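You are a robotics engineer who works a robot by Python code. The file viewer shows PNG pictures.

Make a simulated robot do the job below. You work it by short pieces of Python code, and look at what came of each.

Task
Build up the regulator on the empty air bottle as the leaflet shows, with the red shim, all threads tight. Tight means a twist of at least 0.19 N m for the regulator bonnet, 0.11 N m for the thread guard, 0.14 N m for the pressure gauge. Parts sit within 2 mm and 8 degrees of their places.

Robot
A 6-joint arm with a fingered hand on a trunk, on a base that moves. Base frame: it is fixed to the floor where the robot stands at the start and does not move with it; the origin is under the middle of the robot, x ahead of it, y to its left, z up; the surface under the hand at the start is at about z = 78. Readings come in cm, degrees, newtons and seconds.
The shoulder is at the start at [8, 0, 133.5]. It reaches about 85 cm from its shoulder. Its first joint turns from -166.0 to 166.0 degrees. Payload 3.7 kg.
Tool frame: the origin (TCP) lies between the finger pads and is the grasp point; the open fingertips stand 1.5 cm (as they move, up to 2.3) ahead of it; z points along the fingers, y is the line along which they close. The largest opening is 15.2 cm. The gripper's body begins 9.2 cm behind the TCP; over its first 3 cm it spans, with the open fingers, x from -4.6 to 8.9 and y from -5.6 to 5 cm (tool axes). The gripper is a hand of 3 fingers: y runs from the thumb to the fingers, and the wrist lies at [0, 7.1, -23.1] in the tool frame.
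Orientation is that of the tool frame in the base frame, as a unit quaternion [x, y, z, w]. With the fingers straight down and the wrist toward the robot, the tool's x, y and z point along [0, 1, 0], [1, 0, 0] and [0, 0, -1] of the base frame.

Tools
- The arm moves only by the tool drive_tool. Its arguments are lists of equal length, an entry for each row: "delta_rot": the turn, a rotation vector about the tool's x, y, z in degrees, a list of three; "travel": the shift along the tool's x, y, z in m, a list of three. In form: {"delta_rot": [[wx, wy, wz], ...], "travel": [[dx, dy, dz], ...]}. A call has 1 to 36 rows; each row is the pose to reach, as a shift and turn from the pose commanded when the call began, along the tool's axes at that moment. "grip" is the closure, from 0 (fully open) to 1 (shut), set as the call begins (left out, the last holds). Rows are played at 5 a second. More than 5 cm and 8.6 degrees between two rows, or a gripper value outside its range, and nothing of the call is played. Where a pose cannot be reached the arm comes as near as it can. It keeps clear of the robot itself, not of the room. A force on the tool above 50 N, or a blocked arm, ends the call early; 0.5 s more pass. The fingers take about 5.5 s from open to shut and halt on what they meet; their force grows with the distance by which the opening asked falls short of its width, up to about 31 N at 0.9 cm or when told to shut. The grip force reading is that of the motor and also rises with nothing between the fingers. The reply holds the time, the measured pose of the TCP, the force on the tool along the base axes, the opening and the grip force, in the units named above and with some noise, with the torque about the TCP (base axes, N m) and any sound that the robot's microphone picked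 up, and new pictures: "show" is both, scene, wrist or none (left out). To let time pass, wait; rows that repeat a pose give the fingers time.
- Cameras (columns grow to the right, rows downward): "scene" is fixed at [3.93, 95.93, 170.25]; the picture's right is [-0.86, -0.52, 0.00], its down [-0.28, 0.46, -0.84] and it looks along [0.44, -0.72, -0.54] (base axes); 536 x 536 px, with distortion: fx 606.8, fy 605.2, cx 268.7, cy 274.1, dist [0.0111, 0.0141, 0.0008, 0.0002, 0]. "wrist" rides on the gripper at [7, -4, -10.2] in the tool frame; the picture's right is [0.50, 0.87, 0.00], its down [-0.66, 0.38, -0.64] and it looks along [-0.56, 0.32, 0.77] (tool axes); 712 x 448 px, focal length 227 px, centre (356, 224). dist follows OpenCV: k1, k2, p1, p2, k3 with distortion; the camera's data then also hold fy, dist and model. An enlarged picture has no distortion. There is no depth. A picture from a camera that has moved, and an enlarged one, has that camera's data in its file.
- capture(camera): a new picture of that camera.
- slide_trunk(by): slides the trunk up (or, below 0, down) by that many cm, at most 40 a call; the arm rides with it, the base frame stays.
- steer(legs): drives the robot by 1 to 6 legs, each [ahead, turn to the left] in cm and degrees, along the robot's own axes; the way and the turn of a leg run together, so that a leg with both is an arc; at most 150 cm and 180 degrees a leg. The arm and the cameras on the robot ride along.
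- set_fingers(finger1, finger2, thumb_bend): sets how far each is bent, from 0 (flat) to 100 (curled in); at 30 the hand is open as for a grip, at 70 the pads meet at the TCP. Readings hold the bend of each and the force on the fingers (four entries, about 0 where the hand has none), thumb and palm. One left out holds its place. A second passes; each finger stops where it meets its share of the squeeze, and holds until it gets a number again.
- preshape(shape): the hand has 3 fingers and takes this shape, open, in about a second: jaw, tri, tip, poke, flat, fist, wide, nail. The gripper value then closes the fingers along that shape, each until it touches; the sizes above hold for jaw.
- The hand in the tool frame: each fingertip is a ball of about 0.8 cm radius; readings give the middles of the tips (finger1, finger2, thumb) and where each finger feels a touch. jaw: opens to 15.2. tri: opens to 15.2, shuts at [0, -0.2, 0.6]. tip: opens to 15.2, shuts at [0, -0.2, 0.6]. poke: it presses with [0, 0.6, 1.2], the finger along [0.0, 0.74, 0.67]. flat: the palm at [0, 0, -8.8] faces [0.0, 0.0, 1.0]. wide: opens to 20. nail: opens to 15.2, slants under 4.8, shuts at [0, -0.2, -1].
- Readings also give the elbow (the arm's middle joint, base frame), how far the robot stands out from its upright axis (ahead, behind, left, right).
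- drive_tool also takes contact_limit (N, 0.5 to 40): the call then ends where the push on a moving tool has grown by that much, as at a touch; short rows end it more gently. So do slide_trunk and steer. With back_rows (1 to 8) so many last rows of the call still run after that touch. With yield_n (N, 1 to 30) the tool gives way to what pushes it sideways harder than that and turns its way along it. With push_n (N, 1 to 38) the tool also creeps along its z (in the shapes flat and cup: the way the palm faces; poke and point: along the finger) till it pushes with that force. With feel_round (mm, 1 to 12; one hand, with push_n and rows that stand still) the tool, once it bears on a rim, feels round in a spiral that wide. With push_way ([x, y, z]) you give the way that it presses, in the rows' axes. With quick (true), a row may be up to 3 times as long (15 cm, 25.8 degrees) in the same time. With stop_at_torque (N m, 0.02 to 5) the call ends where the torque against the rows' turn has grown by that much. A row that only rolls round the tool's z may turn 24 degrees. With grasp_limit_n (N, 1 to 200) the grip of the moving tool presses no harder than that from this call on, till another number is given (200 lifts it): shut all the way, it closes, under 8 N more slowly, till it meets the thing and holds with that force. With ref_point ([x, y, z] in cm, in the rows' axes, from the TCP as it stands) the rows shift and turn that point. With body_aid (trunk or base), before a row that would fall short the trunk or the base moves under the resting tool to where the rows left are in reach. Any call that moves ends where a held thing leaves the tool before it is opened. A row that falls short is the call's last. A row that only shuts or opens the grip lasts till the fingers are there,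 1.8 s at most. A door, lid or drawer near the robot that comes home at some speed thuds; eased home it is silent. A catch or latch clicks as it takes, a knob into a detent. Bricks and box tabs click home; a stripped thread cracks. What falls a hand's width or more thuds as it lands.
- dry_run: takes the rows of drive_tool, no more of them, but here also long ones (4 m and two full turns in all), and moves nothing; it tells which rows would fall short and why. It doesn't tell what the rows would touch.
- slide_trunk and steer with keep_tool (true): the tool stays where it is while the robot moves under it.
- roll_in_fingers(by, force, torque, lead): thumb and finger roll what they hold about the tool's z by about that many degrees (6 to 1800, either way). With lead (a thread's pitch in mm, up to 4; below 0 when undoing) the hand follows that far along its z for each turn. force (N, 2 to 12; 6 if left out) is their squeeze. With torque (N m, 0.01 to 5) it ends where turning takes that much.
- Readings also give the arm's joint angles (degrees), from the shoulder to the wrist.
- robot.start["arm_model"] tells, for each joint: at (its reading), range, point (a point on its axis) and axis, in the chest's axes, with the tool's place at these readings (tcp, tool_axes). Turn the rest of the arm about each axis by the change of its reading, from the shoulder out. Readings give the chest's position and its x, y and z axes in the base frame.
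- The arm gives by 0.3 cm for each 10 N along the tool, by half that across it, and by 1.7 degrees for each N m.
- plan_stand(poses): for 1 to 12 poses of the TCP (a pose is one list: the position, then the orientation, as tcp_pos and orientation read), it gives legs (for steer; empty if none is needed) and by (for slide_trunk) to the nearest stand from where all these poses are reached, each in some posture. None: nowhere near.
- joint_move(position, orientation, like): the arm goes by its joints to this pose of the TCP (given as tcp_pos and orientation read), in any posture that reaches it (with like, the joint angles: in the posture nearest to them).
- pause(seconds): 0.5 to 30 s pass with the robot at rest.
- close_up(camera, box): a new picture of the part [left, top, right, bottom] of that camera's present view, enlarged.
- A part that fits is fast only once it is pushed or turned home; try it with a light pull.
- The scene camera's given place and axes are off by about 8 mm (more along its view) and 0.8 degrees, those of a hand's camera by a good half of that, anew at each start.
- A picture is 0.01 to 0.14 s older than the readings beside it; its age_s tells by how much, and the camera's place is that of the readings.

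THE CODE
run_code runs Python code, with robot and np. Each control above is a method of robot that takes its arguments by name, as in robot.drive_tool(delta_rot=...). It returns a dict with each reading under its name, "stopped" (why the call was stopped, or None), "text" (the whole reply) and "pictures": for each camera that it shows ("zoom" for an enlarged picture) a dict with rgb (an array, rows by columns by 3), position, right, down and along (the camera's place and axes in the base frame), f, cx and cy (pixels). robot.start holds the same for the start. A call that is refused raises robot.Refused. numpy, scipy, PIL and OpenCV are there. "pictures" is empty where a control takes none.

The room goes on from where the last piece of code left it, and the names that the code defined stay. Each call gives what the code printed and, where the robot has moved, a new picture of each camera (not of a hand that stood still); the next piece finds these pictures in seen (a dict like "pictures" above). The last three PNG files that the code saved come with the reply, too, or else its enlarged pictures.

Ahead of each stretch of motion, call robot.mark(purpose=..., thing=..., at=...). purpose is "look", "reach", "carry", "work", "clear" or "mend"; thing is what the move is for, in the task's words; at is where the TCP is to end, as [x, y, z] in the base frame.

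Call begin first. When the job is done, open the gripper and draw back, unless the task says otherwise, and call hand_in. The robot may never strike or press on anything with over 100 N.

Request:
begin()

```text
The code runs in /workdir/runs/start0.
t: 0.0
tcp_pos: [52.56, -29.07, 98.74]
orientation: [0.707, 0.707, -0.001, -0.001]
force: [-0.2, 0.6, 0.2]
ft_torque: [0.03, -0.01, -0.03]
width: 15.17
grip_force: 0.1
shape: jaw
bend: [30.0, 30.0, 30.0]
finger forces: [0.0, 0.0, 0.1, 0.0, 0.1, 0.0]
fingertips: [[7.31, 4.23, 0.56], [-7.3, 4.18, 0.53], [-0.03, -8.41, 0.64]]
joint angles: [29.3, 77.8, 0.0, 2.3, -20.3, -115.0, -32.1]
elbow: [37.84, -16.85, 129.76]
trunk travel left (down, up): [-69.6, 14.4]
robot x, y, heading: [-0.11, -0.27, -0.1]
stands out: [65.8, 26.8, 30.4, 37.5]
chest position: [0.05, -0.07, 133.61]
chest axes: [[1.0, 0.0, 0.0], [0.0, 1.0, 0.0001], [0.0, -0.0001, 1.0]]
at 0 s; pictures: scene, wrist
```

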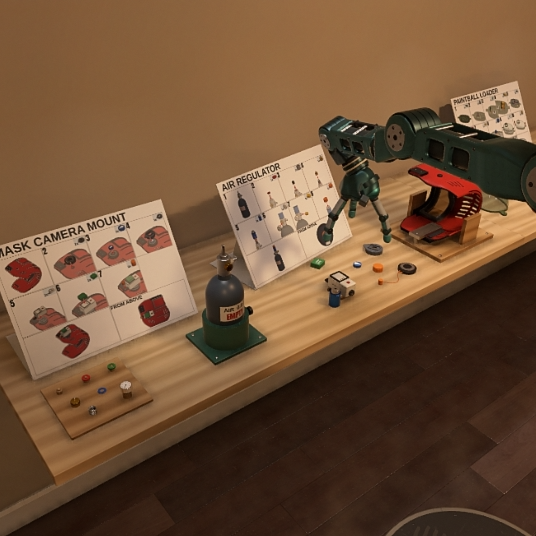

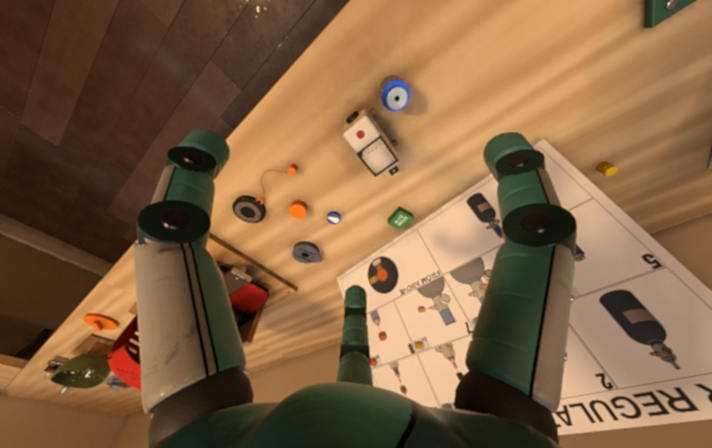

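```python
import numpy as np, os
from PIL import Image
print(robot.start.keys())
print(robot.start['arm_model'])
def zoom(cam,box,name):
    r=robot.close_up(camera=cam,box=box)
    p=r['pictures']['zoom']
    Image.fromarray(p['rgb']).save(name)
    print(name,p['rgb'].shape,{k:v for k,v in p.items() if k!='rgb'})
    return p
z1=zoom('scene',[210,140,360,290],'a.png')
z2=zoom('scene',[35,335,165,445],'b.png')
z3=zoom('scene',[170,235,290,365],'c.png')
```

```text
dict_keys(['stopped', 'text', 't', 'tcp_pos', 'orientation', 'force', 'ft_torque', 'width', 'grip_force', 'shape', 'bend', 'finger forces', 'fingertips', 'joint angles', 'elbow', 'trunk travel left (down, up)', 'robot x, y, heading', 'stands out', 'chest position', 'chest axes', 'pictures', 'arm_model'])
{'at': [29.29, 77.8, 0.0, 2.29, -20.29, -115.0, -32.11], 'range': [[-164.0, 164.0], [-66.0, 124.0], [0.0, 0.0], [2.0, 147.0], [-164.0, 164.0], [-115.0, 55.0], [-172.0, 172.0]], 'point': [[7.99, 0.02, 9.83], [7.99, 0.01, 0.01], [16.72, -4.88, -2.16], [37.73, -16.67, -3.78], [44.4, -20.41, -8.67], [59.69, -28.99, -11.73], [55.18, -28.98, -17.08]], 'axis': [[0.0, -0.0001, -1.0], [-0.4892, -0.8722, 0.0001], [0.0, 0.0, 0.0], [-0.4892, -0.8722, 0.0001], [0.8592, -0.4819, -0.172], [-0.4068, -0.8472, 0.3417], [-0.6444, 0.001, -0.7647]], 'slides': [False, False, False, False, False, False, False], 'tcp': [52.57, -28.96, -34.77], 'tool_axes': [[0.0004, 1.0, 0.001], [1.0, -0.0004, -0.0021], [-0.0021, 0.001, -1.0]]}
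a.png (536, 536, 3) {'position': array([  3.93,  95.93, 170.25]), 'right': array([-0.8557, -0.5174,  0.    ]), 'down': array([-0.2769,  0.458 , -0.8447]), 'along': array([ 0.4371, -0.7229, -0.5352]), 'f': 2162.8, 'cx': 209.8, 'cy': 478.9, 'age_s': 0.085}
b.png (536, 536, 3) {'position': array([  3.93,  95.93, 170.25]), 'right': array([-0.8557, -0.5174,  0.    ]), 'down': array([-0.2769,  0.458 , -0.8447]), 'along': array([ 0.4371, -0.7229, -0.5352]), 'f': 2508.8, 'cx': 964.0, 'cy': -211.2, 'age_s': 0.085}
c.png (536, 536, 3) {'position': array([  3.93,  95.93, 170.25]), 'right': array([-0.8557, -0.5174,  0.    ]), 'down': array([-0.2769,  0.458 , -0.8447]), 'along': array([ 0.4371, -0.7229, -0.5352]), 'f': 2496.1, 'cx': 427.0, 'cy': 161.1, 'age_s': 0.085}
at 0 s; pictures: a.png, b.png, c.png
```

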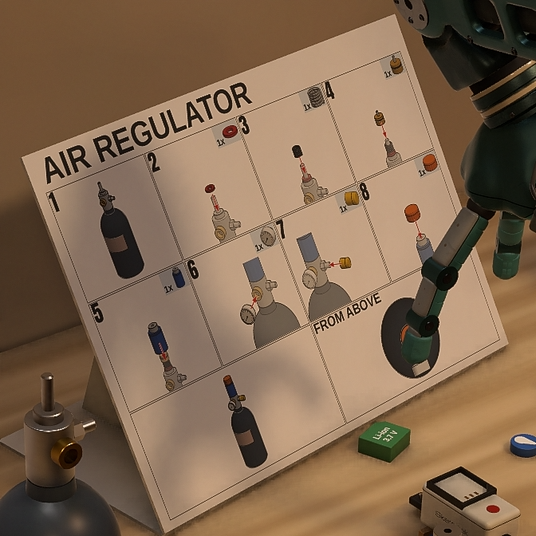

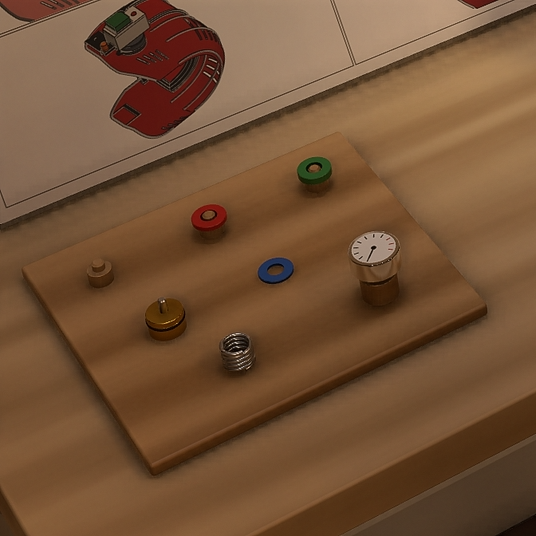

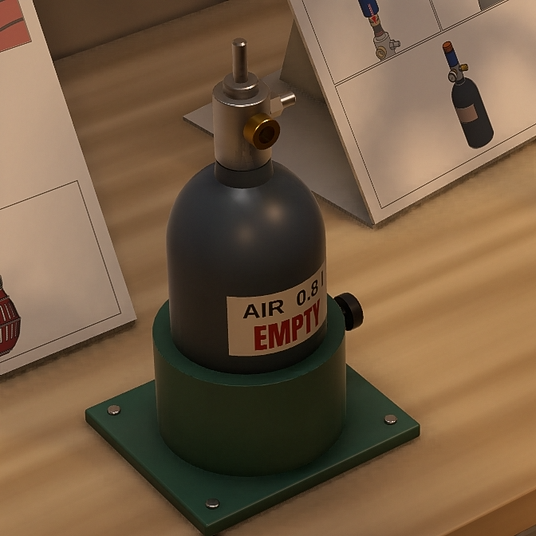

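```python
z1=zoom('scene',[245,155,310,220],'a.png')
z2=zoom('scene',[280,148,345,213],'b.png')
z3=zoom('scene',[250,190,320,260],'c.png')
```

```text
a.png (536, 536, 3) {'position': array([  3.93,  95.93, 170.25]), 'right': array([-0.8557, -0.5174,  0.    ]), 'down': array([-0.2769,  0.458 , -0.8447]), 'along': array([ 0.4371, -0.7229, -0.5352]), 'f': 4989.2, 'cx': 195.5, 'cy': 981.9, 'age_s': 0.085}
b.png (536, 536, 3) {'position': array([  3.93,  95.93, 170.25]), 'right': array([-0.8557, -0.5174,  0.    ]), 'down': array([-0.2769,  0.458 , -0.8447]), 'along': array([ 0.4371, -0.7229, -0.5352]), 'f': 4989.2, 'cx': -92.1, 'cy': 1039.4, 'age_s': 0.085}
c.png (536, 536, 3) {'position': array([  3.93,  95.93, 170.25]), 'right': array([-0.8557, -0.5174,  0.    ]), 'down': array([-0.2769,  0.458 , -0.8447]), 'along': array([ 0.4371, -0.7229, -0.5352]), 'f': 4632.3, 'cx': 143.5, 'cy': 644.0, 'age_s': 0.085}
at 0 s; pictures: a.png, b.png, c.png
```

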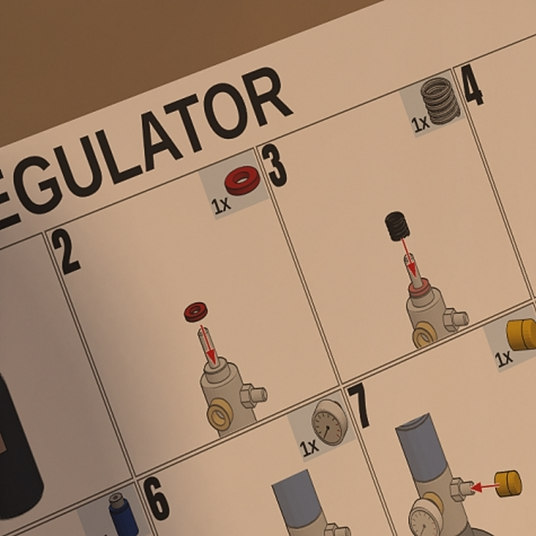

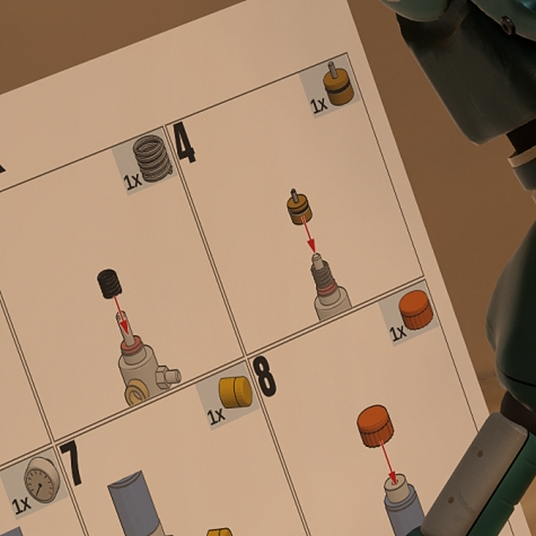

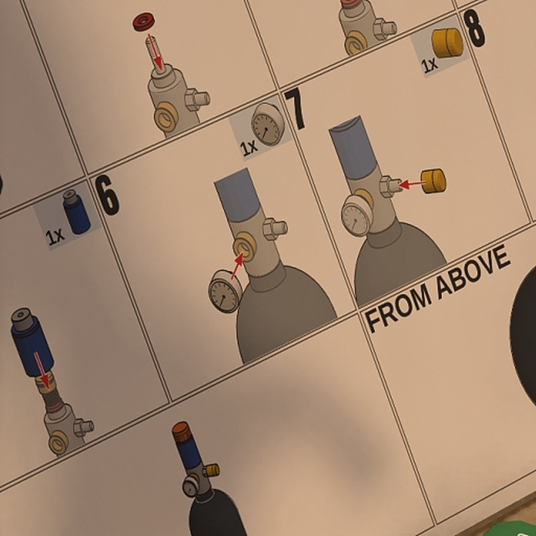

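```python
z1=zoom('wrist',[330,220,530,420],'a.png')
z2=zoom('wrist',[220,60,440,280],'b.png')
z3=zoom('scene',[300,230,430,320],'c.png')
```

```text
a.png (448, 712, 3) {'position': array([ 48.56, -22.04, 109.06]), 'right': array([ 0.8654,  0.5009, -0.0009]), 'down': array([ 0.3843, -0.6628,  0.6426]), 'along': array([ 0.3214, -0.5566, -0.7662]), 'f': 509.1, 'cx': 190.2, 'cy': 9.0, 'age_s': 0.033}
b.png (448, 712, 3) {'position': array([ 48.56, -22.04, 109.06]), 'right': array([ 0.8654,  0.5009, -0.0009]), 'down': array([ 0.3843, -0.6628,  0.6426]), 'along': array([ 0.3214, -0.5566, -0.7662]), 'f': 462.8, 'cx': 408.9, 'cy': 334.0, 'age_s': 0.033}
c.png (536, 536, 3) {'position': array([  3.93,  95.93, 170.25]), 'right': array([-0.8557, -0.5174,  0.    ]), 'down': array([-0.2769,  0.458 , -0.8447]), 'along': array([ 0.4371, -0.7229, -0.5352]), 'f': 2504.0, 'cx': -129.2, 'cy': 264.2, 'age_s': 0.085}
at 0 s; pictures: a.png, b.png, c.png
```

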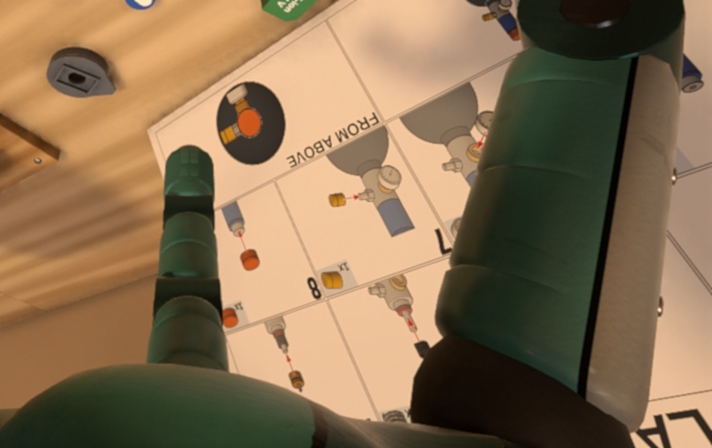

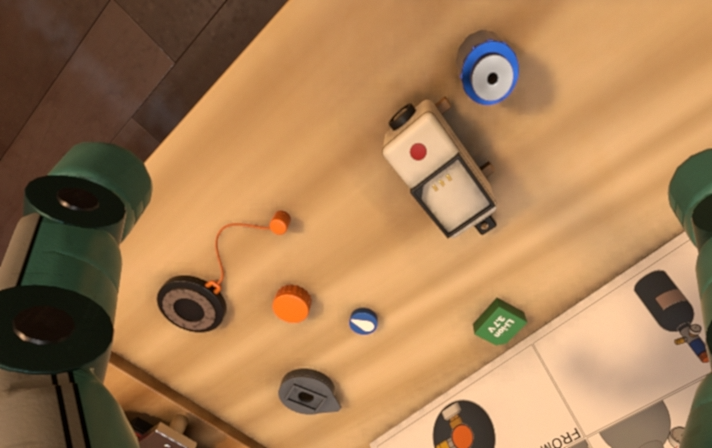

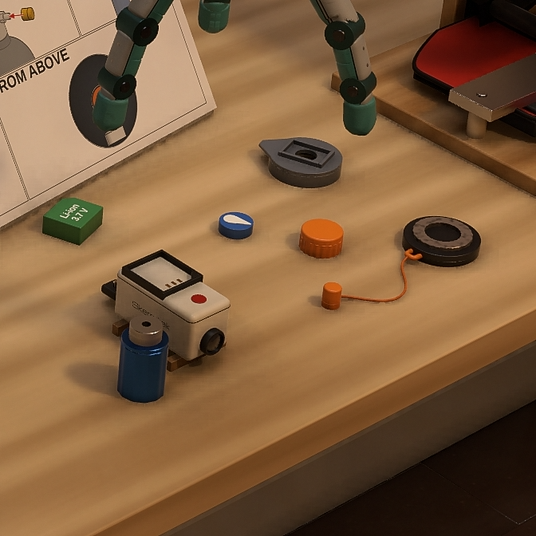

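```python
from scipy.spatial.transform import Rotation as Rot
np.set_printoptions(precision=3,suppress=True)
def ray(p,u,v):
    d=np.array(p['along'])+np.array(p['right'])*(u-p['cx'])/p['f']+np.array(p['down'])*(v-p['cy'])/p.get('fy',p['f'])
    return np.array(p['position'],float),d/np.linalg.norm(d)
def onz(p,u,v,z):
    o,d=ray(p,u,v); return o+d*(z-o[2])/d[2]
def proj(p,X):
    r=np.array(X,float)-np.array(p['position'])
    a=r@np.array(p['along'])
    return np.array([p['cx']+p['f']*(r@np.array(p['right']))/a,p['cy']+p.get('fy',p['f'])*(r@np.array(p['down']))/a])
def tri(rays):
    A=np.zeros((3,3));b=np.zeros(3)
    for o,d in rays:
        M=np.eye(3)-np.outer(d,d);A+=M;b+=M@o
    X=np.linalg.solve(A,b)
    return X,[np.linalg.norm(np.cross(X-o,d)) for o,d in rays]
W0=z2;S0=z3
for n,(a,b) in dict(bonnet=((492,78),(146,324)),guard=((290,306),(321,229)),camdot=((418,151),(199,299)),blue=((363,321),(236,219)),batt=((500,323),(73,213)),ocap=((278,225),(332,287))).items():
    print(n,tri([ray(W0,*a),ray(S0,*b)]))
print(robot.start['pictures']['wrist'].keys())
def zoom(cam,box,name):
    r=robot.close_up(camera=cam,box=[int(round(x)) for x in box])
    p=r['pictures']['zoom']
    Image.fromarray(p['rgb']).save(name)
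    return p
Y0=zoom('wrist',[566,143,646,193],'a.png')
SB=zoom('scene',[200,240,250,290],'b.png')
SP=zoom('scene',[50,345,140,435],'c.png')
```

```text
bonnet (array([ 55.475, -24.083,  83.554]), [np.float64(0.9178339955856478), np.float64(0.9178339955856334)])
guard (array([ 51.663, -42.886,  82.373]), [np.float64(0.7466658720281327), np.float64(0.7466658720281394)])
camdot (array([ 54.109, -28.958,  83.295]), [np.float64(0.8802831114213876), np.float64(0.8802831114213638)])
blue (array([ 57.396, -42.534,  81.234]), [np.float64(0.931443172126153), np.float64(0.9314431721261744)])
batt (array([ 68.031, -38.914,  79.572]), [np.float64(1.0823874213097544), np.float64(1.0823874213097615)])
ocap (array([ 48.744, -37.887,  81.45 ]), [np.float64(0.7240525788758063), np.float64(0.7240525788758015)])
dict_keys(['position', 'right', 'down', 'along', 'f', 'cx', 'cy', 'age_s', 'rgb'])
at 0 s; pictures: a.png, b.png, c.png
```

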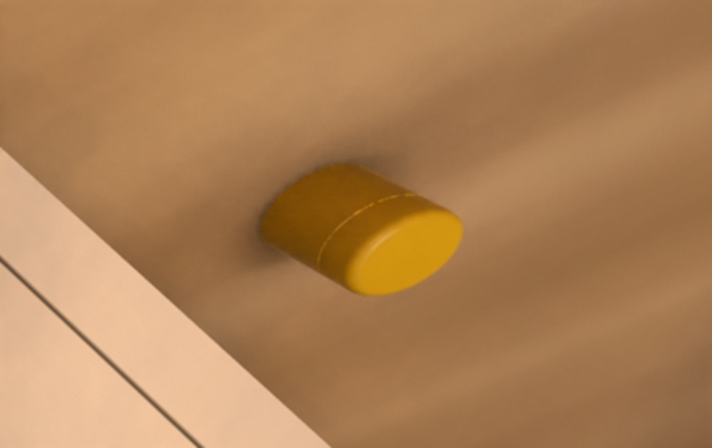

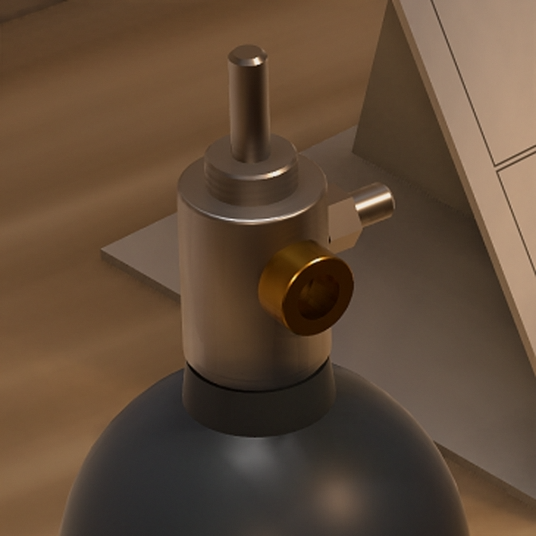

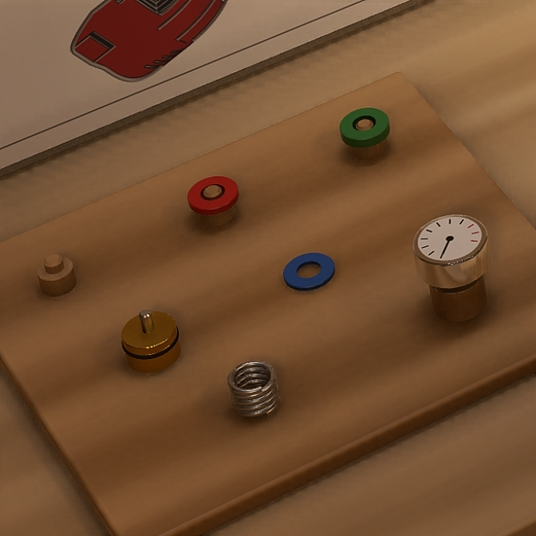

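```python
print('yellow',onz(Y0,320,205,78),onz(Y0,405,250,79.3))
for n,(u,v,z) in dict(red=(213,192,81),green=(364,125,81),piston=(150,357,79),spring=(255,405,79),gauge=(458,303,79),blue=(308,270,79),peg=(57,283,79)).items():
    print(n,onz(SP,u,v,z))
SC=zoom('scene',[170,235,290,365],'a.png')
for uv in [(114,410),(391,419),(213,503),(86,415),(419,428),(208,527)]:
    print(uv,onz(SC,*uv,78.8))
print('bonnet base',onz(S0,142,388,78),'guard',onz(S0,321,245,78))
print(onz(W0,492,78,83),onz(W0,290,306,79.5))
F1=zoom('scene',[305,150,405,250],'a.png')
F2=zoom('wrist',[140,110,280,250],'b.png')
F3=zoom('wrist',[460,110,600,250],'c.png')
```

```text
yellow [ 87.224 -16.872  78.   ] [ 87.639 -16.807  79.3  ]
red [89.069 31.599 81.   ]
green [86.955 26.019 81.   ]
piston [86.58  37.511 79.   ]
spring [81.727 37.289 79.   ]
gauge [79.143 29.858 79.   ]
blue [84.964 31.393 79.   ]
peg [92.239 36.579 79.   ]
(114, 410) [80.227  5.525 78.8  ]
(391, 419) [65.756 -2.225 78.8  ]
(213, 503) [70.32   9.411 78.8  ]
(86, 415) [81.35   6.761 78.8  ]
(419, 428) [63.906 -2.354 78.8  ]
(208, 527) [69.37  11.232 78.8  ]
bonnet base [ 56.81  -24.993  78.   ] guard [ 53.721 -47.043  78.   ]
[ 54.698 -24.364  83.   ] [ 51.345 -45.736  79.5  ]
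at 0 s; pictures: a.png, b.png, c.png
```

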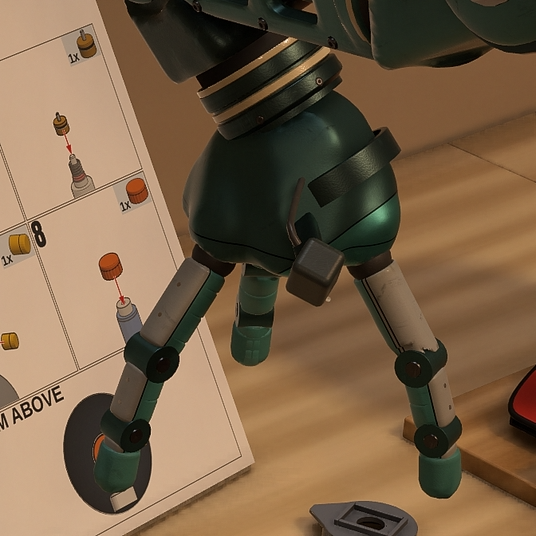

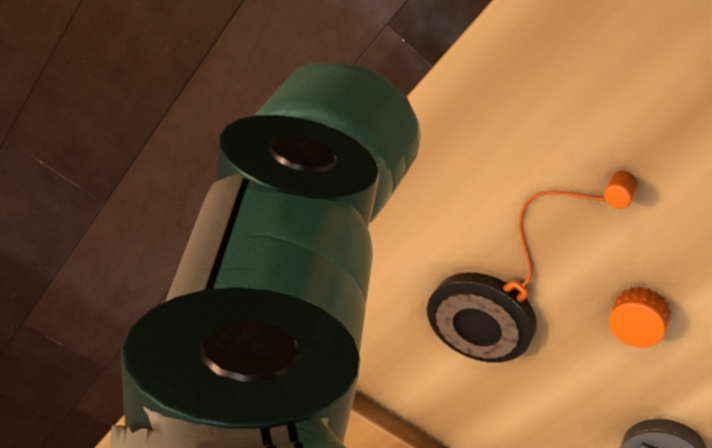

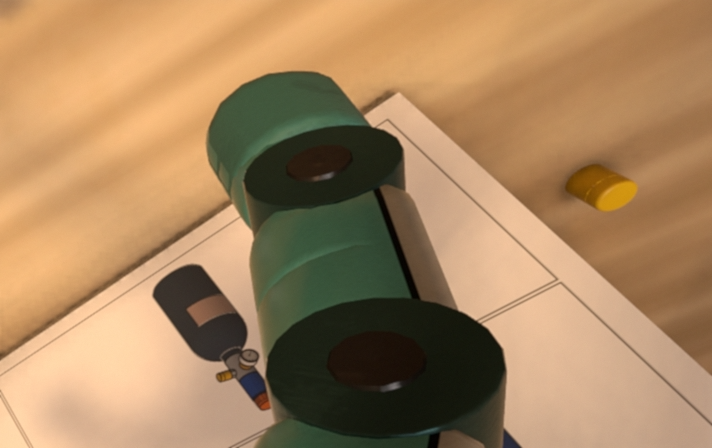

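```python
SF=zoom('scene',[0,0,536,536],'a.png')
print({k:v for k,v in SF.items() if k!='rgb'})
Image.fromarray(SF['rgb']).resize((1072,1072),Image.LANCZOS).save('a.png')
R0=Rot.from_quat(robot.start['orientation']).as_matrix();p0=np.array(robot.start['tcp_pos'])
for t in robot.start['fingertips']:
    X=p0+R0@np.array(t);print(X,proj(F1,X))
print(proj(F1,robot.start['pictures']['wrist']['position']))
print(proj(SF,[87.2,-16.9,78]))
WF=robot.start['pictures']['wrist']
Image.fromarray(WF['rgb']).resize((1424,896),Image.LANCZOS).save('b.png')
```

```text
{'position': array([  3.93,  95.93, 170.25]), 'right': array([-0.856, -0.517,  0.   ]), 'down': array([-0.277,  0.458, -0.845]), 'along': array([ 0.437, -0.723, -0.535]), 'f': 606.8, 'cx': 268.7, 'cy': 274.2, 'age_s': 0.085}
[ 56.788 -21.76   98.168] [152.911 496.175]
[ 56.738 -36.37   98.198] [286.547 369.232]
[ 44.148 -29.1    98.124] [476.849 499.839]
[345.629 318.533]
[222.008 285.768]
at 0 s; pictures: a.png, b.png
```

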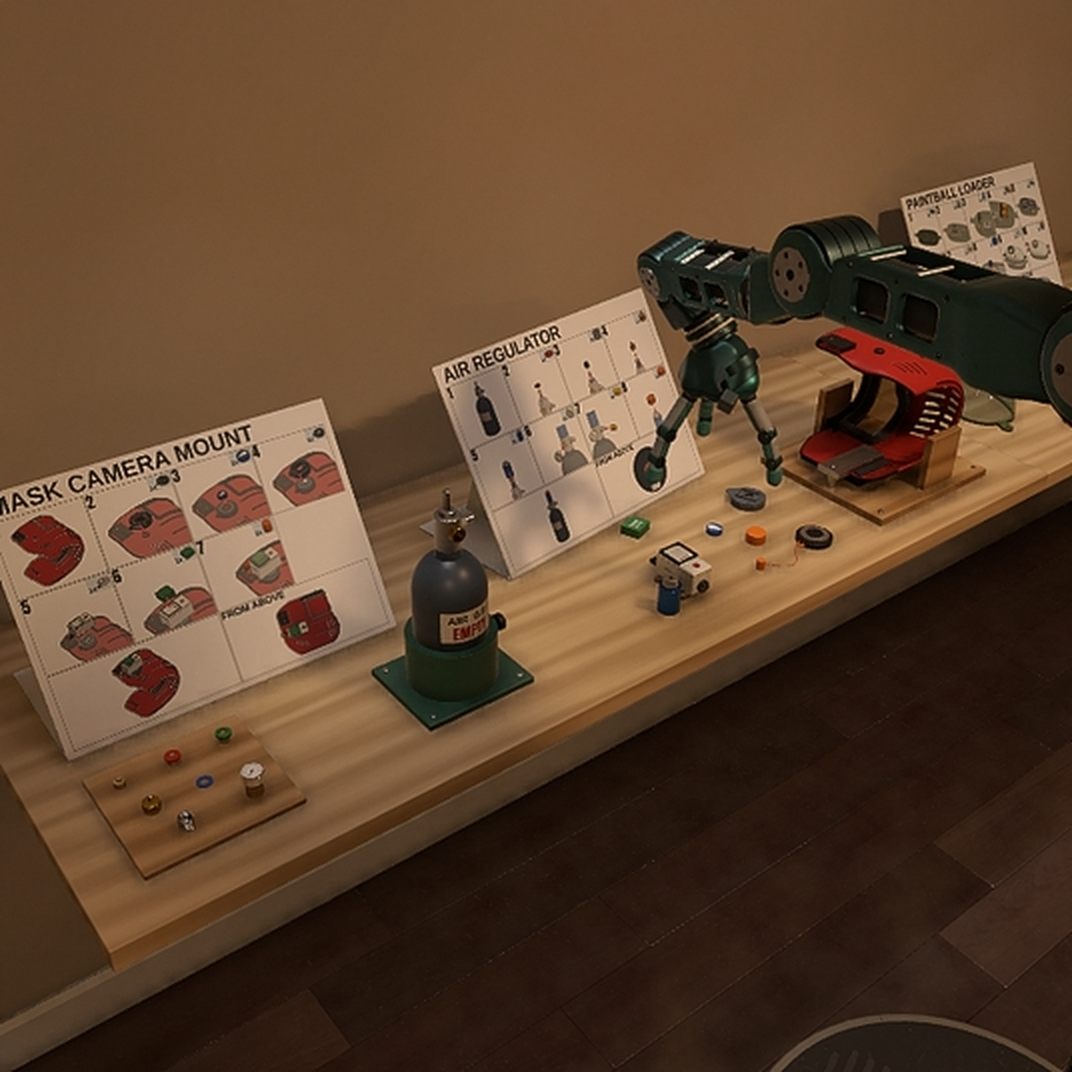

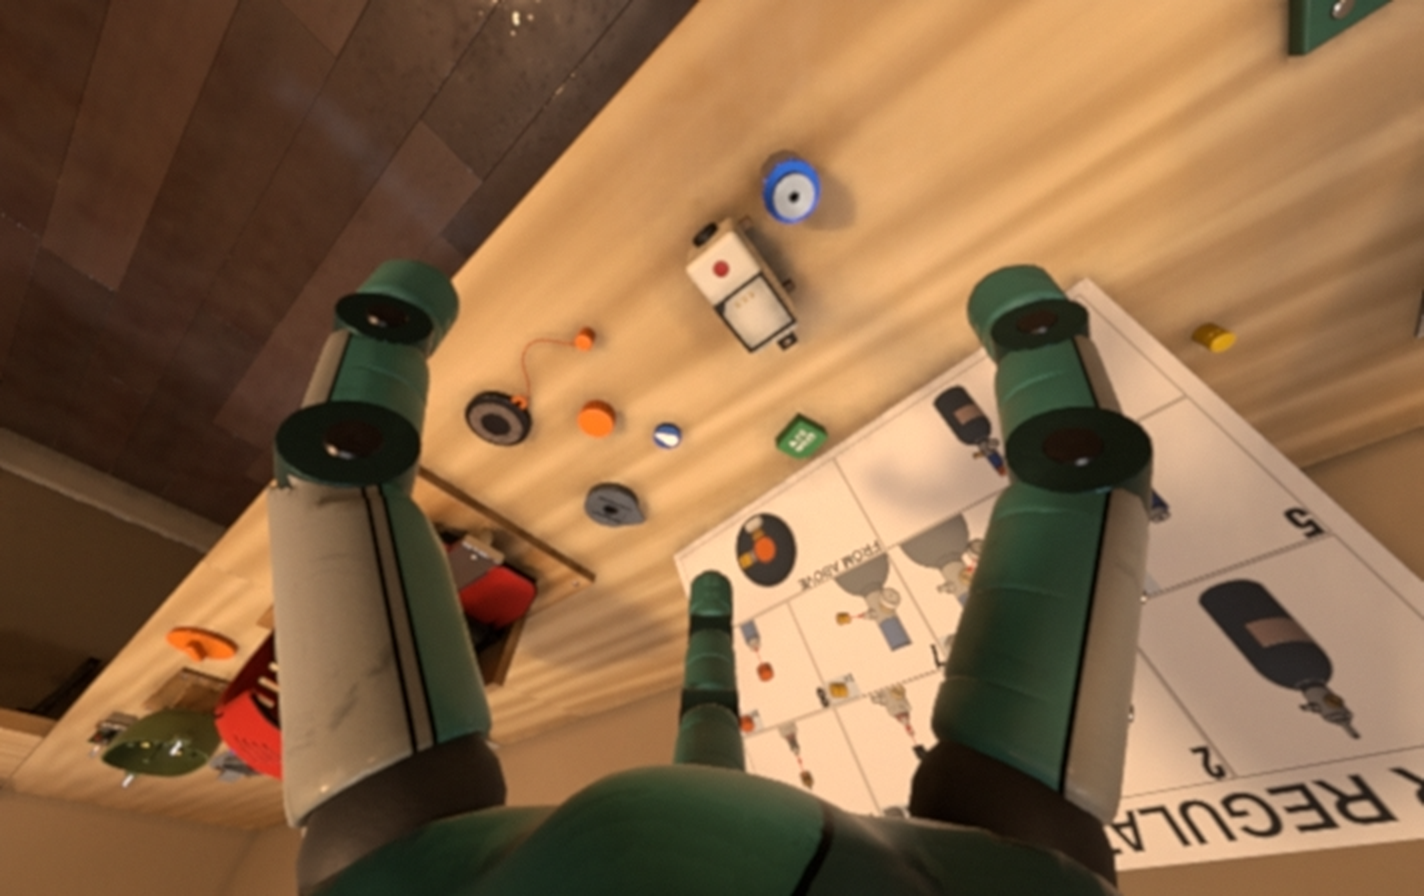

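```python
from scipy.optimize import least_squares
def camR(p): return np.array([p['right'],p['down'],p['along']],float).T
def corr(p,c):
    R=camR(p); q=dict(p); q['position']=np.array(p['position'])+R@c[:3]
    R=R@Rot.from_rotvec(np.radians(c[3:6])).as_matrix(); q['right'],q['down'],q['along']=R.T; return q
pairs=[(W0,(492,78),S0,(146,324),None),(W0,(290,306),S0,(321,229),None),(W0,(418,151),S0,(199,299),None),(W0,(363,321),S0,(236,219),None),(W0,(500,323),S0,(73,213),None),(W0,(278,225),S0,(332,287),None),
(WF,(1087/2,278/2),SF,(510/2,579/2),78.2),(WF,(674/2,555/2),SF,(705/2,473/2),78.2),(WF,(1305/2,54/2),SC,(419,428),None)]
tips=[(p0+R0@np.array(t)) for t in robot.start['fingertips']];tuv=[(117,474),(251,347),(440,478)]
def res(x):
    cs,cw=x[:6],x[6:12];r=list(cs/np.array([.6,.6,1,.6,.6,.6]))+list(cw/np.array([.3,.3,.5,.35,.35,.35]))
    for X,uv in zip(tips,tuv): r+=list((proj(corr(F1,cs),X)-uv)/3)
    for i,(a,ua,b,ub,z) in enumerate(pairs):
        X=x[12+3*i:15+3*i]
        r+=list((proj(corr(a,cw),X)-ua)/1.)+list((proj(corr(b,cs),X)-ub)/1.)
        if z: r.append((X[2]-z)/.5)
    return np.array(r)
x0=np.r_[np.zeros(12),np.concatenate([tri([ray(a,*ua),ray(b,*ub)])[0] for a,ua,b,ub,z in pairs])]
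s=least_squares(res,x0);CS,CW=s.x[:6],s.x[6:12];print(CS,CW,s.x[12:].reshape(-1,3),s.fun)
SFc=corr(SF,CS)
for n,uv in dict(e1=(108,952),e2=(1070,465),leafAL=(510,579),leafAR=(705,473),leafAback=(419,527),leafML=(69,759),leafMR=(397,626),b1=(145,874),b2=(305,797),b3=(82,781),b4=(236,712),back=(350,500)).items(): print(n,onz(SFc,uv[0]/2,uv[1]/2,78))
for n,(u,v,z) in dict(red=(213,192,80.5),green=(364,125,80.5),piston=(150,357,78.8),spring=(255,405,78.8),gauge=(458,303,78.8),blue=(308,270,78.8),peg=(57,283,78.8)).items():
    print(n,onz(corr(SP,CS),u,v,z))
for uv in [(114,410),(391,419),(213,503),(86,415),(419,428),(208,527)]:
    print(uv,onz(corr(SC,CS),*uv,78.8))
print('yellow',onz(corr(Y0,CW),320,205,78))
```

```text
[ 1.202 -2.615 -1.413 -0.089 -0.343  8.988] [ 3.119 -1.295  2.608 -2.124 -1.53  -5.183] [[ 56.385 -24.464  82.863]
 [ 54.601 -50.877  73.825]
 [ 55.374 -29.545  81.677]
 [ 59.659 -46.264  76.657]
 [ 66.395 -35.668  82.533]
 [ 50.773 -42.442  75.116]
 [ 74.648 -19.214  78.557]
 [ 67.611 -59.181  77.996]
 [ 70.862  -8.001  76.124]] [  2.004  -4.358  -1.413  -0.149  -0.572  14.98   10.396  -4.316   5.216
  -6.068  -4.37  -14.809   1.445   8.755  -5.658   1.318  -0.213  -8.116
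   6.616   2.377   9.753   0.896  -1.077   0.351  -0.741   0.512   0.966
   0.194   1.197  -0.078  -7.567  -0.235  -6.132   1.521   4.194   3.873
   5.12    2.892   3.265  -0.833   2.628  -1.566   4.52    6.534  13.919
  12.915   0.715  -4.476  -1.95   -7.061  -1.316  -0.408 -13.745 -14.76
 -11.706  -7.871]
e1 [91.162 47.309 78.   ]
e2 [ 14.136 -73.083  78.   ]
leafAL [ 81.793 -24.43   78.   ]
leafAR [ 65.173 -58.906  78.   ]
leafAback [102.472 -33.271  78.   ]
leafML [118.058  26.177  78.   ]
leafMR [ 91.873 -10.035  78.   ]
b1 [94.86  37.638 78.   ]
b2 [84.506 21.755 78.   ]
b3 [113.329  28.675  78.   ]
b4 [102.584  11.981  78.   ]
back [118.45  -37.622  78.   ]
red [102.646  23.131  80.5  ]
green [99.113 17.793 80.5  ]
piston [100.351  30.223  78.8  ]
spring [94.432 30.844 78.8  ]
gauge [90.159 23.686 78.8  ]
blue [97.372 24.194 78.8  ]
peg [107.143  28.244  78.8  ]
(114, 410) [87.516 -0.543 78.8  ]
(391, 419) [70.022 -4.969 78.8  ]
(213, 503) [76.73   5.254 78.8  ]
(86, 415) [89.008  0.429 78.8  ]
(419, 428) [67.959 -4.705 78.8  ]
(208, 527) [75.908  7.211 78.8  ]
yellow [ 82.815 -16.967  78.   ]
at 0 s; pictures: none, as the robot has not moved
```

```python
print(onz(WF,652.5,27,78.8))
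pairs=pairs[:-1]
x0=np.r_[np.zeros(12),np.concatenate([tri([ray(a,*ua),ray(b,*ub)])[0] for a,ua,b,ub,z in pairs])]
s=least_squares(res,x0);CS,CW=s.x[:6],s.x[6:12];print(CS,CW,s.x[12:].reshape(-1,3),s.fun)
SFc=corr(SF,CS)
for n,uv in dict(e1=(108,952),e2=(1070,465),leafAL=(510,579),leafAR=(705,473),leafAback=(419,527),leafML=(69,759),leafMR=(397,626),b1=(145,874),b2=(305,797),b3=(82,781),b4=(236,712),back=(350,500)).items(): print(n,onz(SFc,uv[0]/2,uv[1]/2,78))
for n,(u,v,z) in dict(red=(213,192,80.5),green=(364,125,80.5),piston=(150,357,78.8),spring=(255,405,78.8),gauge=(458,303,78.8),blue=(308,270,78.8),peg=(57,283,78.8)).items():
    print(n,onz(corr(SP,CS),u,v,z))
for uv in [(114,410),(391,419),(213,503),(86,415),(419,428),(208,527)]:
    print(uv,onz(corr(SC,CS),*uv,78.8))
print('yellow',onz(corr(Y0,CW),320,205,78))
```

```text
[74.087 -6.702 78.8  ]
[ 0.121  0.121 -0.045 -0.349  0.576 -0.016] [-0.118 -0.044  0.041  0.014  0.044 -0.027] [[ 54.653 -24.422  82.685]
 [ 51.28  -45.806  79.373]
 [ 53.361 -29.595  82.073]
 [ 57.065 -44.568  78.982]
 [ 66.82  -38.844  79.351]
 [ 48.021 -39.739  79.109]
 [ 75.633 -18.868  78.291]
 [ 65.415 -59.854  78.163]] [ 0.202  0.202 -0.045 -0.582  0.96  -0.027 -0.394 -0.147  0.082  0.041
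  0.126 -0.078  0.118 -0.007  0.001  0.141  0.105 -0.032 -0.038 -0.013
 -0.046 -0.016  0.276 -0.052  0.239 -0.058 -0.369 -0.08  -0.412 -0.081
 -0.142 -0.019 -0.119 -0.013  0.373  0.288  0.313  0.253  0.099 -0.018
  0.093 -0.022 -0.059 -0.028 -0.12   0.004  0.182 -0.3   -0.223 -0.42
 -0.355 -0.073]
e1 [75.303 52.121 78.   ]
e2 [ 16.946 -92.406  78.   ]
leafAL [ 75.84  -19.261  78.   ]
leafAR [ 65.327 -60.     78.   ]
leafAback [ 94.12  -23.832  78.   ]
leafML [98.842 35.967 78.   ]
leafMR [82.557 -2.71  78.   ]
b1 [79.368 43.591 78.   ]
b2 [72.752 27.145 78.   ]
b3 [94.918 37.644 78.   ]
b4 [88.559 20.515 78.   ]
back [107.403 -24.774  78.   ]
red [87.287 31.415 80.5  ]
green [85.14  25.875 80.5  ]
piston [84.615 37.491 78.8  ]
spring [79.827 37.286 78.8  ]
gauge [77.202 29.925 78.8  ]
blue [82.959 31.432 78.8  ]
peg [90.181 36.55  78.8  ]
(114, 410) [77.862  6.008 78.8  ]
(391, 419) [63.531 -1.651 78.8  ]
(213, 503) [68.145  9.856 78.8  ]
(86, 415) [78.98   7.229 78.8  ]
(419, 428) [61.704 -1.779 78.8  ]
(208, 527) [67.226 11.658 78.8  ]
yellow [ 87.052 -16.89   78.   ]
at 0 s; pictures: none, as the robot has not moved
```

```python
ang=np.radians(-22);U=np.array([np.cos(ang),np.sin(ang),0]);V=np.array([-np.sin(ang),np.cos(ang),0]);Z=np.array([0,0,1.])
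SBc=corr(SB,CS)
B=np.array([70.7,2.2,0])
for n,uv in dict(posttop=(248,54),bosstop=(251,155),bodytop=(252,185),port=(319,296),nip=(389,200)).items():
    X,e=tri([ray(SBc,*uv),(B,Z)]);print(n,X,e)
AM=robot.start['arm_model']
JI=[0,1,3,4,5,6]
AX=np.array(AM['axis'])[JI];AX/=np.linalg.norm(AX,axis=1)[:,None];PT=np.array(AM['point'])[JI];Q0=np.array(AM['at'])[JI];RG=np.array(AM['range'])[JI]
TR0=Rot.from_matrix(np.array(AM['tool_axes']).T).as_matrix();TP0=np.array(AM['tcp'])
def rod(a,t):
    K=np.array([[0,-a[2],a[1]],[a[2],0,-a[0]],[-a[1],a[0],0]]);return np.eye(3)+np.sin(t)*K+(1-np.cos(t))*K@K
def fk(q,full=False):
    R=np.eye(3);t=np.zeros(3);ax=[];pt=[]
    for a,p,d in zip(AX,PT,np.radians(np.array(q)-Q0)):
        ax.append(R@a);pt.append(R@p+t)
        Ri=rod(a,d);t=R@(p-Ri@p)+t;R=R@Ri
    if full: return R@TP0+t,R@TR0,np.array(ax),np.array(pt)
    return R@TP0+t,R@TR0
def ik(p,R,q,chest,n=60):
    Rc=rod(Z,np.radians(chest[3]));p=Rc.T@(np.array(p)-np.array(chest[:3]));R=Rc.T@R;q=np.array(q,float)
    for i in range(n):
        pp,RR,ax,pt=fk(q,True)
        e=np.r_[p-pp,20*Rot.from_matrix(R@RR.T).as_rotvec()]
        if np.linalg.norm(e)<.01:break
        J=np.r_[np.cross(ax,pp-pt).T,20*ax.T]
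        dq=np.degrees(J.T@np.linalg.solve(J@J.T+1.*np.eye(6),e));m=np.abs(dq).max()
        if m>15:dq*=15/m
        q=np.clip(q+dq,RG[:,0],RG[:,1])
    return q,np.linalg.norm(e)
def down(yaw):
    y=np.array([np.cos(np.radians(yaw)),np.sin(np.radians(yaw)),0]);z=-Z;return np.array([np.cross(y,z),y,z]).T
P=dict(red=[87.3,31.4,81],spring=[79.8,37.3,80.6],piston=[84.6,37.5,80.4],gauge=[77.2,29.9,82],bonnet=[54.7,-24.4,82],guard=[51.3,-45.8,79.6],yellow=[87,-16.9,79.7],top=[70.7,2.2,102],over=[70.7,2.2,110])
for (u,v,h,hd) in [(20,25,133.6,-22),(22,25,125,-22),(20,40,133.6,-22)]:
    c=list(U*u+V*v+Z*h)+[hd];print(np.array(c))
    for n,p in P.items():
        out=[]
        for yaw in range(-180,180,30):
            best=min((ik(p,down(yaw),s0,c) for s0 in ([0,50,70,0,-40,0],[0,50,70,90,-40,90],[0,50,70,-90,-40,-90],[0,50,70,0,20,150],[0,50,70,0,20,-150])),key=lambda a:a[1])
            if best[1]<.05: out.append(yaw)
        print(' ',n,out)
```

```text
posttop [ 70.637   2.155 103.949] [np.float64(0.0767751508615407), np.float64(0.07677515086154306)]
bosstop [ 70.646   2.162 101.552] [np.float64(0.06579634480017503), np.float64(0.06579634480015542)]
bodytop [ 70.648   2.163 100.831] [np.float64(0.0636147140599295), np.float64(0.06361471405993281)]
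port [70.113  1.792 98.074] [np.float64(0.7145661672402646), np.float64(0.7145661672402674)]
nip [ 69.481   1.376 100.385] [np.float64(1.4718089488477768), np.float64(1.4718089488477946)]
[ 27.909  15.687 133.6   -22.   ]
  red [-180, -150, -120, 150]
  spring [-180, -120, -90, -60, 120, 150]
  piston [-180, -120, -90, 150]
  gauge [-180, -150, -120, -90, -60, 90, 120, 150]
  bonnet [-180, -150, 30, 60, 90, 150]
  guard []
  yellow []
  top [150]
  over []
[ 29.763  14.938 125.    -22.   ]
  red [-180, -150, -120, -90, -60, 90, 120, 150]
  spring [-180, -120, -90, -60, 30, 120, 150]
  piston [-180, -120, -90, -60, 120, 150]
  gauge [-180, -120, -90, 120, 150]
  bonnet [-180, 60, 90, 150]
  guard [60, 90, 120, 150]
  yellow [-180, -150, 90, 120]
  top []
  over []
[ 33.528  29.595 133.6   -22.   ]
  red [-150, -120, -90, -60, -30, 60, 90, 120, 150]
  spring [-180, -150, -120, -90, -60, 90, 120, 150]
  piston [-180, -150, -120, -90, -60, -30, 60, 90, 120, 150]
  gauge [-150, -120, -90, 90, 120, 150]
  bonnet [-180, 30, 60, 90, 120, 150]
  guard []
  yellow []
  top [120]
  over []
at 0 s; pictures: none, as the robot has not moved
```

```python
def T(u,v,z): return U*u+V*v+Z*z
def tb(p): return np.array([U@p,V@p,p[2]])
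SEEDS=[[j,50,70,a,b,c] for j in (90,) for a,b,c in [(0,-40,0),(90,-40,90),(-90,-40,-90),(0,-40,150),(0,-40,-150),(90,-40,-90),(-90,-40,90),(0,20,150),(0,20,-150),(150,30,0),(-150,30,0)]]
def sols(p,R,c):
    out=[]
    for s0 in SEEDS:
        q,e=ik(p,R,s0,c)
        if e<.05 and not any(np.abs(q-o).max()<3 for o in out): out.append(q)
    return [np.round(o).astype(int).tolist() for o in out]
c=list(T(30,28,143))+[68]
for n in ['red','piston','bonnet','top','over']:
    for yaw in range(60,271,30):
        print(n,yaw,sols(P[n],down(yaw),c))
```

```text
red 60 []
red 90 []
red 120 [[48, 34, 35, -43, -68, -84]]
red 150 [[50, 24, 53, -36, -54, -116], [50, 24, 53, 144, 54, 64]]
red 180 [[55, 20, 60, -13, -41, -160]]
red 210 [[60, 20, 59, 20, -43, 148], [60, 20, 59, -160, 43, -32]]
red 240 [[64, 26, 50, 39, -57, 108]]
red 270 [[65, 38, 27, 43, -69, 75]]
piston 60 []
piston 90 []
piston 120 [[40, 36, 30, -43, -71, -75]]
piston 150 [[41, 24, 51, -39, -58, -107]]
piston 180 [[45, 19, 60, -21, -43, -146], [45, 19, 60, 159, 43, 34]]
piston 210 [[50, 18, 61, 12, -41, 161]]
piston 240 [[55, 22, 55, 36, -53, 117], [55, 22, 55, -144, 53, -63]]
piston 270 [[57, 31, 39, 43, -68, 85]]
bonnet 60 [[135, 28, 48, -38, -56, -111]]
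bonnet 90 [[139, 23, 57, -18, -43, -152], [139, 23, 57, 162, 43, 28]]
bonnet 120 [[144, 23, 58, 15, -43, 156]]
bonnet 150 [[148, 28, 49, 37, -55, 114], [148, 28, 49, -143, 55, -66]]
bonnet 180 [[150, 40, 26, 44, -67, 79]]
bonnet 210 []
bonnet 240 []
bonnet 270 []
top 60 []
top 90 [[92, 12, 120, -38, -108, -134]]
top 120 [[96, 7, 126, -20, -97, -157]]
top 150 []
top 180 [[110, 8, 125, 26, -100, 150]]
top 210 [[113, 13, 118, 42, -112, 128]]
top 240 []
top 270 []
over 60 []
over 90 []
over 120 [[96, 18, 134, -22, -115, -164]]
over 150 []
over 180 []
over 210 []
over 240 []
over 270 []
at 0 s; pictures: none, as the robot has not moved
```

```python
def yawrange(d,drop):
    c=[-8,0,0,0];ok=[]
    q=np.array([0,30,70,-10,-60,-165.])
    for rel in range(-5,-200,-5):
        q2,e=ik([d,0,-drop],down(180+rel),q,c)
        if e<.05: ok.append(rel);q=q2
    return (ok[0],ok[-1],len(ok)) if ok else None
for drop in (30,35,40,45,50,55,60,65,68):
    print(drop,[(d,yawrange(d,drop)) for d in (30,35,40,45,50,55,60)])
```

```text
30 [(30, None), (35, None), (40, (-15, -20, 2)), (45, (-15, -50, 8)), (50, (-15, -70, 12)), (55, (-10, -90, 17)), (60, (-10, -85, 16))]
35 [(30, (-15, -25, 3)), (35, (-15, -40, 6)), (40, (-15, -55, 9)), (45, (-10, -70, 13)), (50, (-10, -80, 15)), (55, (-10, -105, 20)), (60, (-10, -80, 15))]
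40 [(30, (-10, -55, 10)), (35, (-10, -65, 12)), (40, (-10, -70, 13)), (45, (-10, -80, 15)), (50, (-10, -95, 18)), (55, (-10, -115, 22)), (60, (-10, -70, 13))]
45 [(30, (-10, -75, 14)), (35, (-10, -80, 15)), (40, (-10, -85, 16)), (45, (-10, -95, 18)), (50, (-10, -115, 22)), (55, (-10, -100, 19)), (60, (-10, -55, 10))]
50 [(30, (-10, -85, 16)), (35, (-10, -90, 17)), (40, (-10, -100, 19)), (45, (-10, -110, 21)), (50, (-10, -125, 24)), (55, (-10, -80, 15)), (60, (-5, -35, 7))]
55 [(30, (-10, -100, 19)), (35, (-10, -105, 20)), (40, (-10, -120, 23)), (45, (-10, -160, 31)), (50, (-10, -100, 19)), (55, (-5, -55, 11)), (60, None)]
60 [(30, (-5, -120, 24)), (35, (-5, -130, 26)), (40, (-10, -195, 38)), (45, (-5, -110, 22)), (50, (-5, -70, 14)), (55, (-5, -15, 3)), (60, None)]
65 [(30, (-5, -195, 36)), (35, (-5, -195, 39)), (40, (-5, -120, 24)), (45, (-5, -75, 15)), (50, (-5, -25, 5)), (55, None), (60, None)]
68 [(30, (-5, -195, 39)), (35, (-5, -140, 28)), (40, (-5, -90, 18)), (45, (-5, -50, 10)), (50, None), (55, None), (60, None)]
at 0 s; pictures: none, as the robot has not moved
```

```python
for i in range(3):
    r=robot.capture(camera='wrist');print(r.keys(),r['text'],r['pictures']['wrist']['position'],r['pictures']['wrist']['along'])
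o,d=ray(SFc,433/2,367/2);n=np.array([65.3-75.8,-60+19.3,0]);X=o+d*((np.array([75.8,-19.3,78])-o)@n)/(d@n);print('leafA top',X,tb(X))
o,d=ray(SFc,322/2,399/2);n=np.array([98.84-82.56,35.97+2.71,0]);X=o+d*((np.array([82.56,-2.71,78])-o)@n)/(d@n);print('leafM top',X,tb(X))
LAST=robot.start
def pose(r=None):
    r=r or LAST
    return np.array(r['tcp_pos'],float),Rot.from_quat(r['orientation']).as_matrix()
def jq(r=None): return np.array((r or LAST)['joint angles'])[JI]
def chest(r=None):
    r=r or LAST;a=r['chest axes'][0];return list(r['chest position'])+[np.degrees(np.arctan2(a[1],a[0]))]
def rows(poses,frm=None):
    p,R=frm or pose()
    return dict(travel=[(R.T@(np.array(a)-p)/100).tolist() for a,b in poses],delta_rot=[np.degrees(Rot.from_matrix(R.T@b).as_rotvec()).tolist() for a,b in poses])
def ease(n):
    t=np.arange(1,n+1)/n;return .65*(3*t*t-2*t**3)+.35*t
def steps(poses,frm=None):
    ps=[frm or pose()]+list(poses)
    return max(np.linalg.norm(a[0]-b[0]) for a,b in zip(ps,ps[1:])),max(np.degrees(Rot.from_matrix(a[1].T@b[1]).magnitude()) for a,b in zip(ps,ps[1:]))
def fkw(q,c):
    p,R=fk(q);Rc=rod(Z,np.radians(c[3]));return Rc@p+np.array(c[:3]),Rc@R
def follow(poses,q=None,c=None,pr=True):
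    q=jq() if q is None else q;c=c or chest();out=[]
    for p,R in poses:
        q,e=ik(p,R,q,c);out.append(np.r_[q,e])
    out=np.array(out)
    if pr: print('jmin',out.min(0).round(1),'jmax',out.max(0).round(1),'end',out[-1].round(1))
    return out
c=chest();q1,e=ik([30.4,-48,109.5],down(74),[65,55,60,-30,-80,-130],c);print(q1,e)
path=[]
for s_ in ease(16):
    q=jq()+(q1-jq())*s_;path.append(fkw(q,c));print(path[-1][0],path[-1][1][:,2])
print(steps(path));print(robot.dry_run(**rows(path))['text'])
```

```text
dict_keys(['stopped', 'text', 'taken', 'pictures']) taken [ 48.56 -22.04 109.06] [ 0.321 -0.557 -0.766]
dict_keys(['stopped', 'text', 'taken', 'pictures']) taken [ 48.56 -22.04 109.06] [ 0.321 -0.557 -0.766]
dict_keys(['stopped', 'text', 'taken', 'pictures']) taken [ 48.56 -22.04 109.06] [ 0.321 -0.557 -0.766]
leafA top [ 89.693 -22.884 104.45 ] [ 91.735  12.382 104.45 ]
leafM top [ 96.587  -8.614 103.987] [ 92.781  28.196 103.987]
[  59.423   50.323   90.355  -29.437 -108.228 -151.019] 0.00013536526499936298
[ 52.946 -29.743  98.964] [ 0.025  0.019 -1.   ]
[ 53.312 -30.766  99.196] [ 0.061  0.043 -0.997]
[ 53.582 -32.071  99.575] [ 0.103  0.072 -0.992]
[ 53.615 -33.604 100.121] [ 0.144  0.102 -0.984]
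[ 53.284 -35.302 100.827] [ 0.181  0.13  -0.975]
[ 52.493 -37.094 101.667] [ 0.208  0.154 -0.966]
[ 51.195 -38.904 102.596] [ 0.224  0.17  -0.96 ]
[ 49.394 -40.662 103.566] [ 0.227  0.178 -0.957]
[ 47.149 -42.303 104.534] [ 0.217  0.176 -0.96 ]
[ 44.561 -43.774 105.47 ] [ 0.196  0.163 -0.967]
[ 41.769 -45.035 106.357] [ 0.166  0.141 -0.976]
[ 38.929 -46.063 107.181] [ 0.13   0.112 -0.985]
[ 36.211 -46.853 107.931] [ 0.092  0.08  -0.993]
[ 33.78  -47.418 108.588] [ 0.055  0.048 -0.997]
[ 31.794 -47.788 109.122] [ 0.023  0.02  -1.   ]
[ 30.4 -48.  109.5] [ 0. -0. -1.]
(np.float64(3.1896703418646135), np.float64(6.734522217612982))
every row is in reach
fingertips at the last pose, as now bent (base frame): [[24.5, -41.9, 108.9], [38.6, -45.9, 108.9], [28.1, -56.0, 108.8]]
at 0 s; pictures: scene, wrist
```

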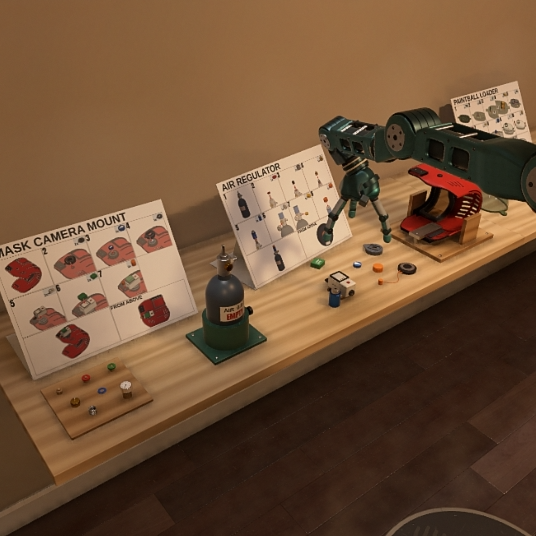

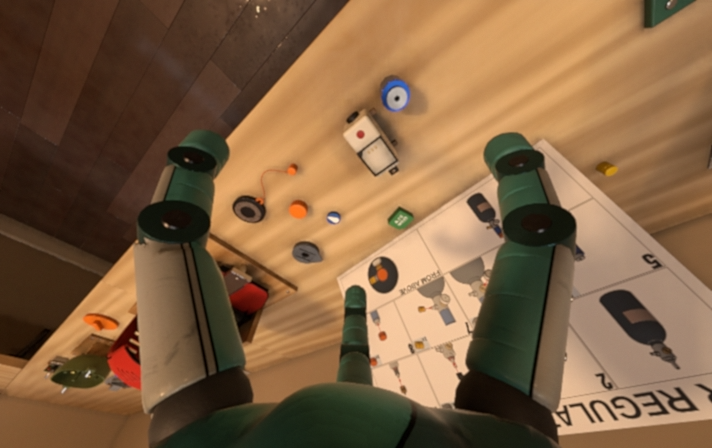

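```python
LOG=[]
def done(r,pr=True):
    global LAST
    LAST=r;LOG.append({k:v for k,v in r.items() if k!='pictures'})
    if pr: print('\n'.join(l for l in r['text'].split('\n') if not l.startswith(('stands','chest axes','trunk travel'))))
    return r
CMD=pose()
def drive(poses,pr=True,**kw):
    global CMD
    r=robot.drive_tool(**rows(poses,CMD),**kw)
    CMD=(np.array(poses[-1][0],float),poses[-1][1]) if r['stopped'] is None and 'push_n' not in kw and 'yield_n' not in kw else pose(r)
    done(r,pr)
    if pr: print('meas-cmd',pose()[0]-CMD[0],np.degrees(Rot.from_matrix(pose()[1]@CMD[1].T).as_rotvec()))
    return r
robot.mark(purpose='reach',thing='red shim',at=[87.3,31.4,81.0])
done(robot.preshape(shape='tip'))
drive(path,grip=0.65)
P1=LAST
c_=proj(SFc,pose()[0]+Z*4);F4=zoom('scene',[c_[0]-45,c_[1]-45,c_[0]+45,c_[1]+45],'a.png')
```

```text
t: 0.9
tcp_pos: [52.56, -29.07, 98.74]
orientation: [0.707, 0.707, -0.001, -0.001]
force: [-0.5, 0.6, -0.7]
ft_torque: [0.02, 0.01, -0.01]
width: 15.17
grip_force: 0.1
shape: tip
bend: [30.0, 30.0, 30.0]
finger forces: [0.0, 0.0, 0.0, 0.0, 0.0, 0.1]
fingertips: [[7.31, 4.23, 0.56], [-7.3, 4.18, 0.53], [-0.03, -8.41, 0.64]]
joint angles: [29.3, 77.8, 0.0, 2.3, -20.3, -115.0, -32.1]
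elbow: [37.84, -16.85, 129.76]
robot x, y, heading: [-0.11, -0.27, -0.1]
chest position: [0.05, -0.08, 133.61]
t: 4.5
tcp_pos: [30.52, -48.05, 109.52]
orientation: [0.141, 0.99, 0.002, 0.003]
force: [-0.9, -0.5, 0.2]
ft_torque: [0.01, 0.01, 0.01]
width: 5.21
grip_force: 0.1
shape: tip
bend: [56.0, 56.0, 56.0]
finger forces: [0.0, 0.0, 0.1, 0.0, 0.0, 0.0]
fingertips: [[3.02, 1.74, 0.71], [-2.93, 1.7, 0.7], [0.0, -3.62, 0.58]]
joint angles: [59.4, 50.5, 0.0, 90.1, -29.2, -108.3, -150.7]
elbow: [22.51, -24.76, 114.89]
joints allow a turn about the tool's z of: [20.0, -30.0]
robot x, y, heading: [-0.11, -0.27, -0.1]
chest position: [0.02, -0.07, 133.66]
meas-cmd [ 0.12 -0.05  0.02] [ 0.179 -0.372 -0.212]
at 5 s; pictures: scene, wrist, a.png
```

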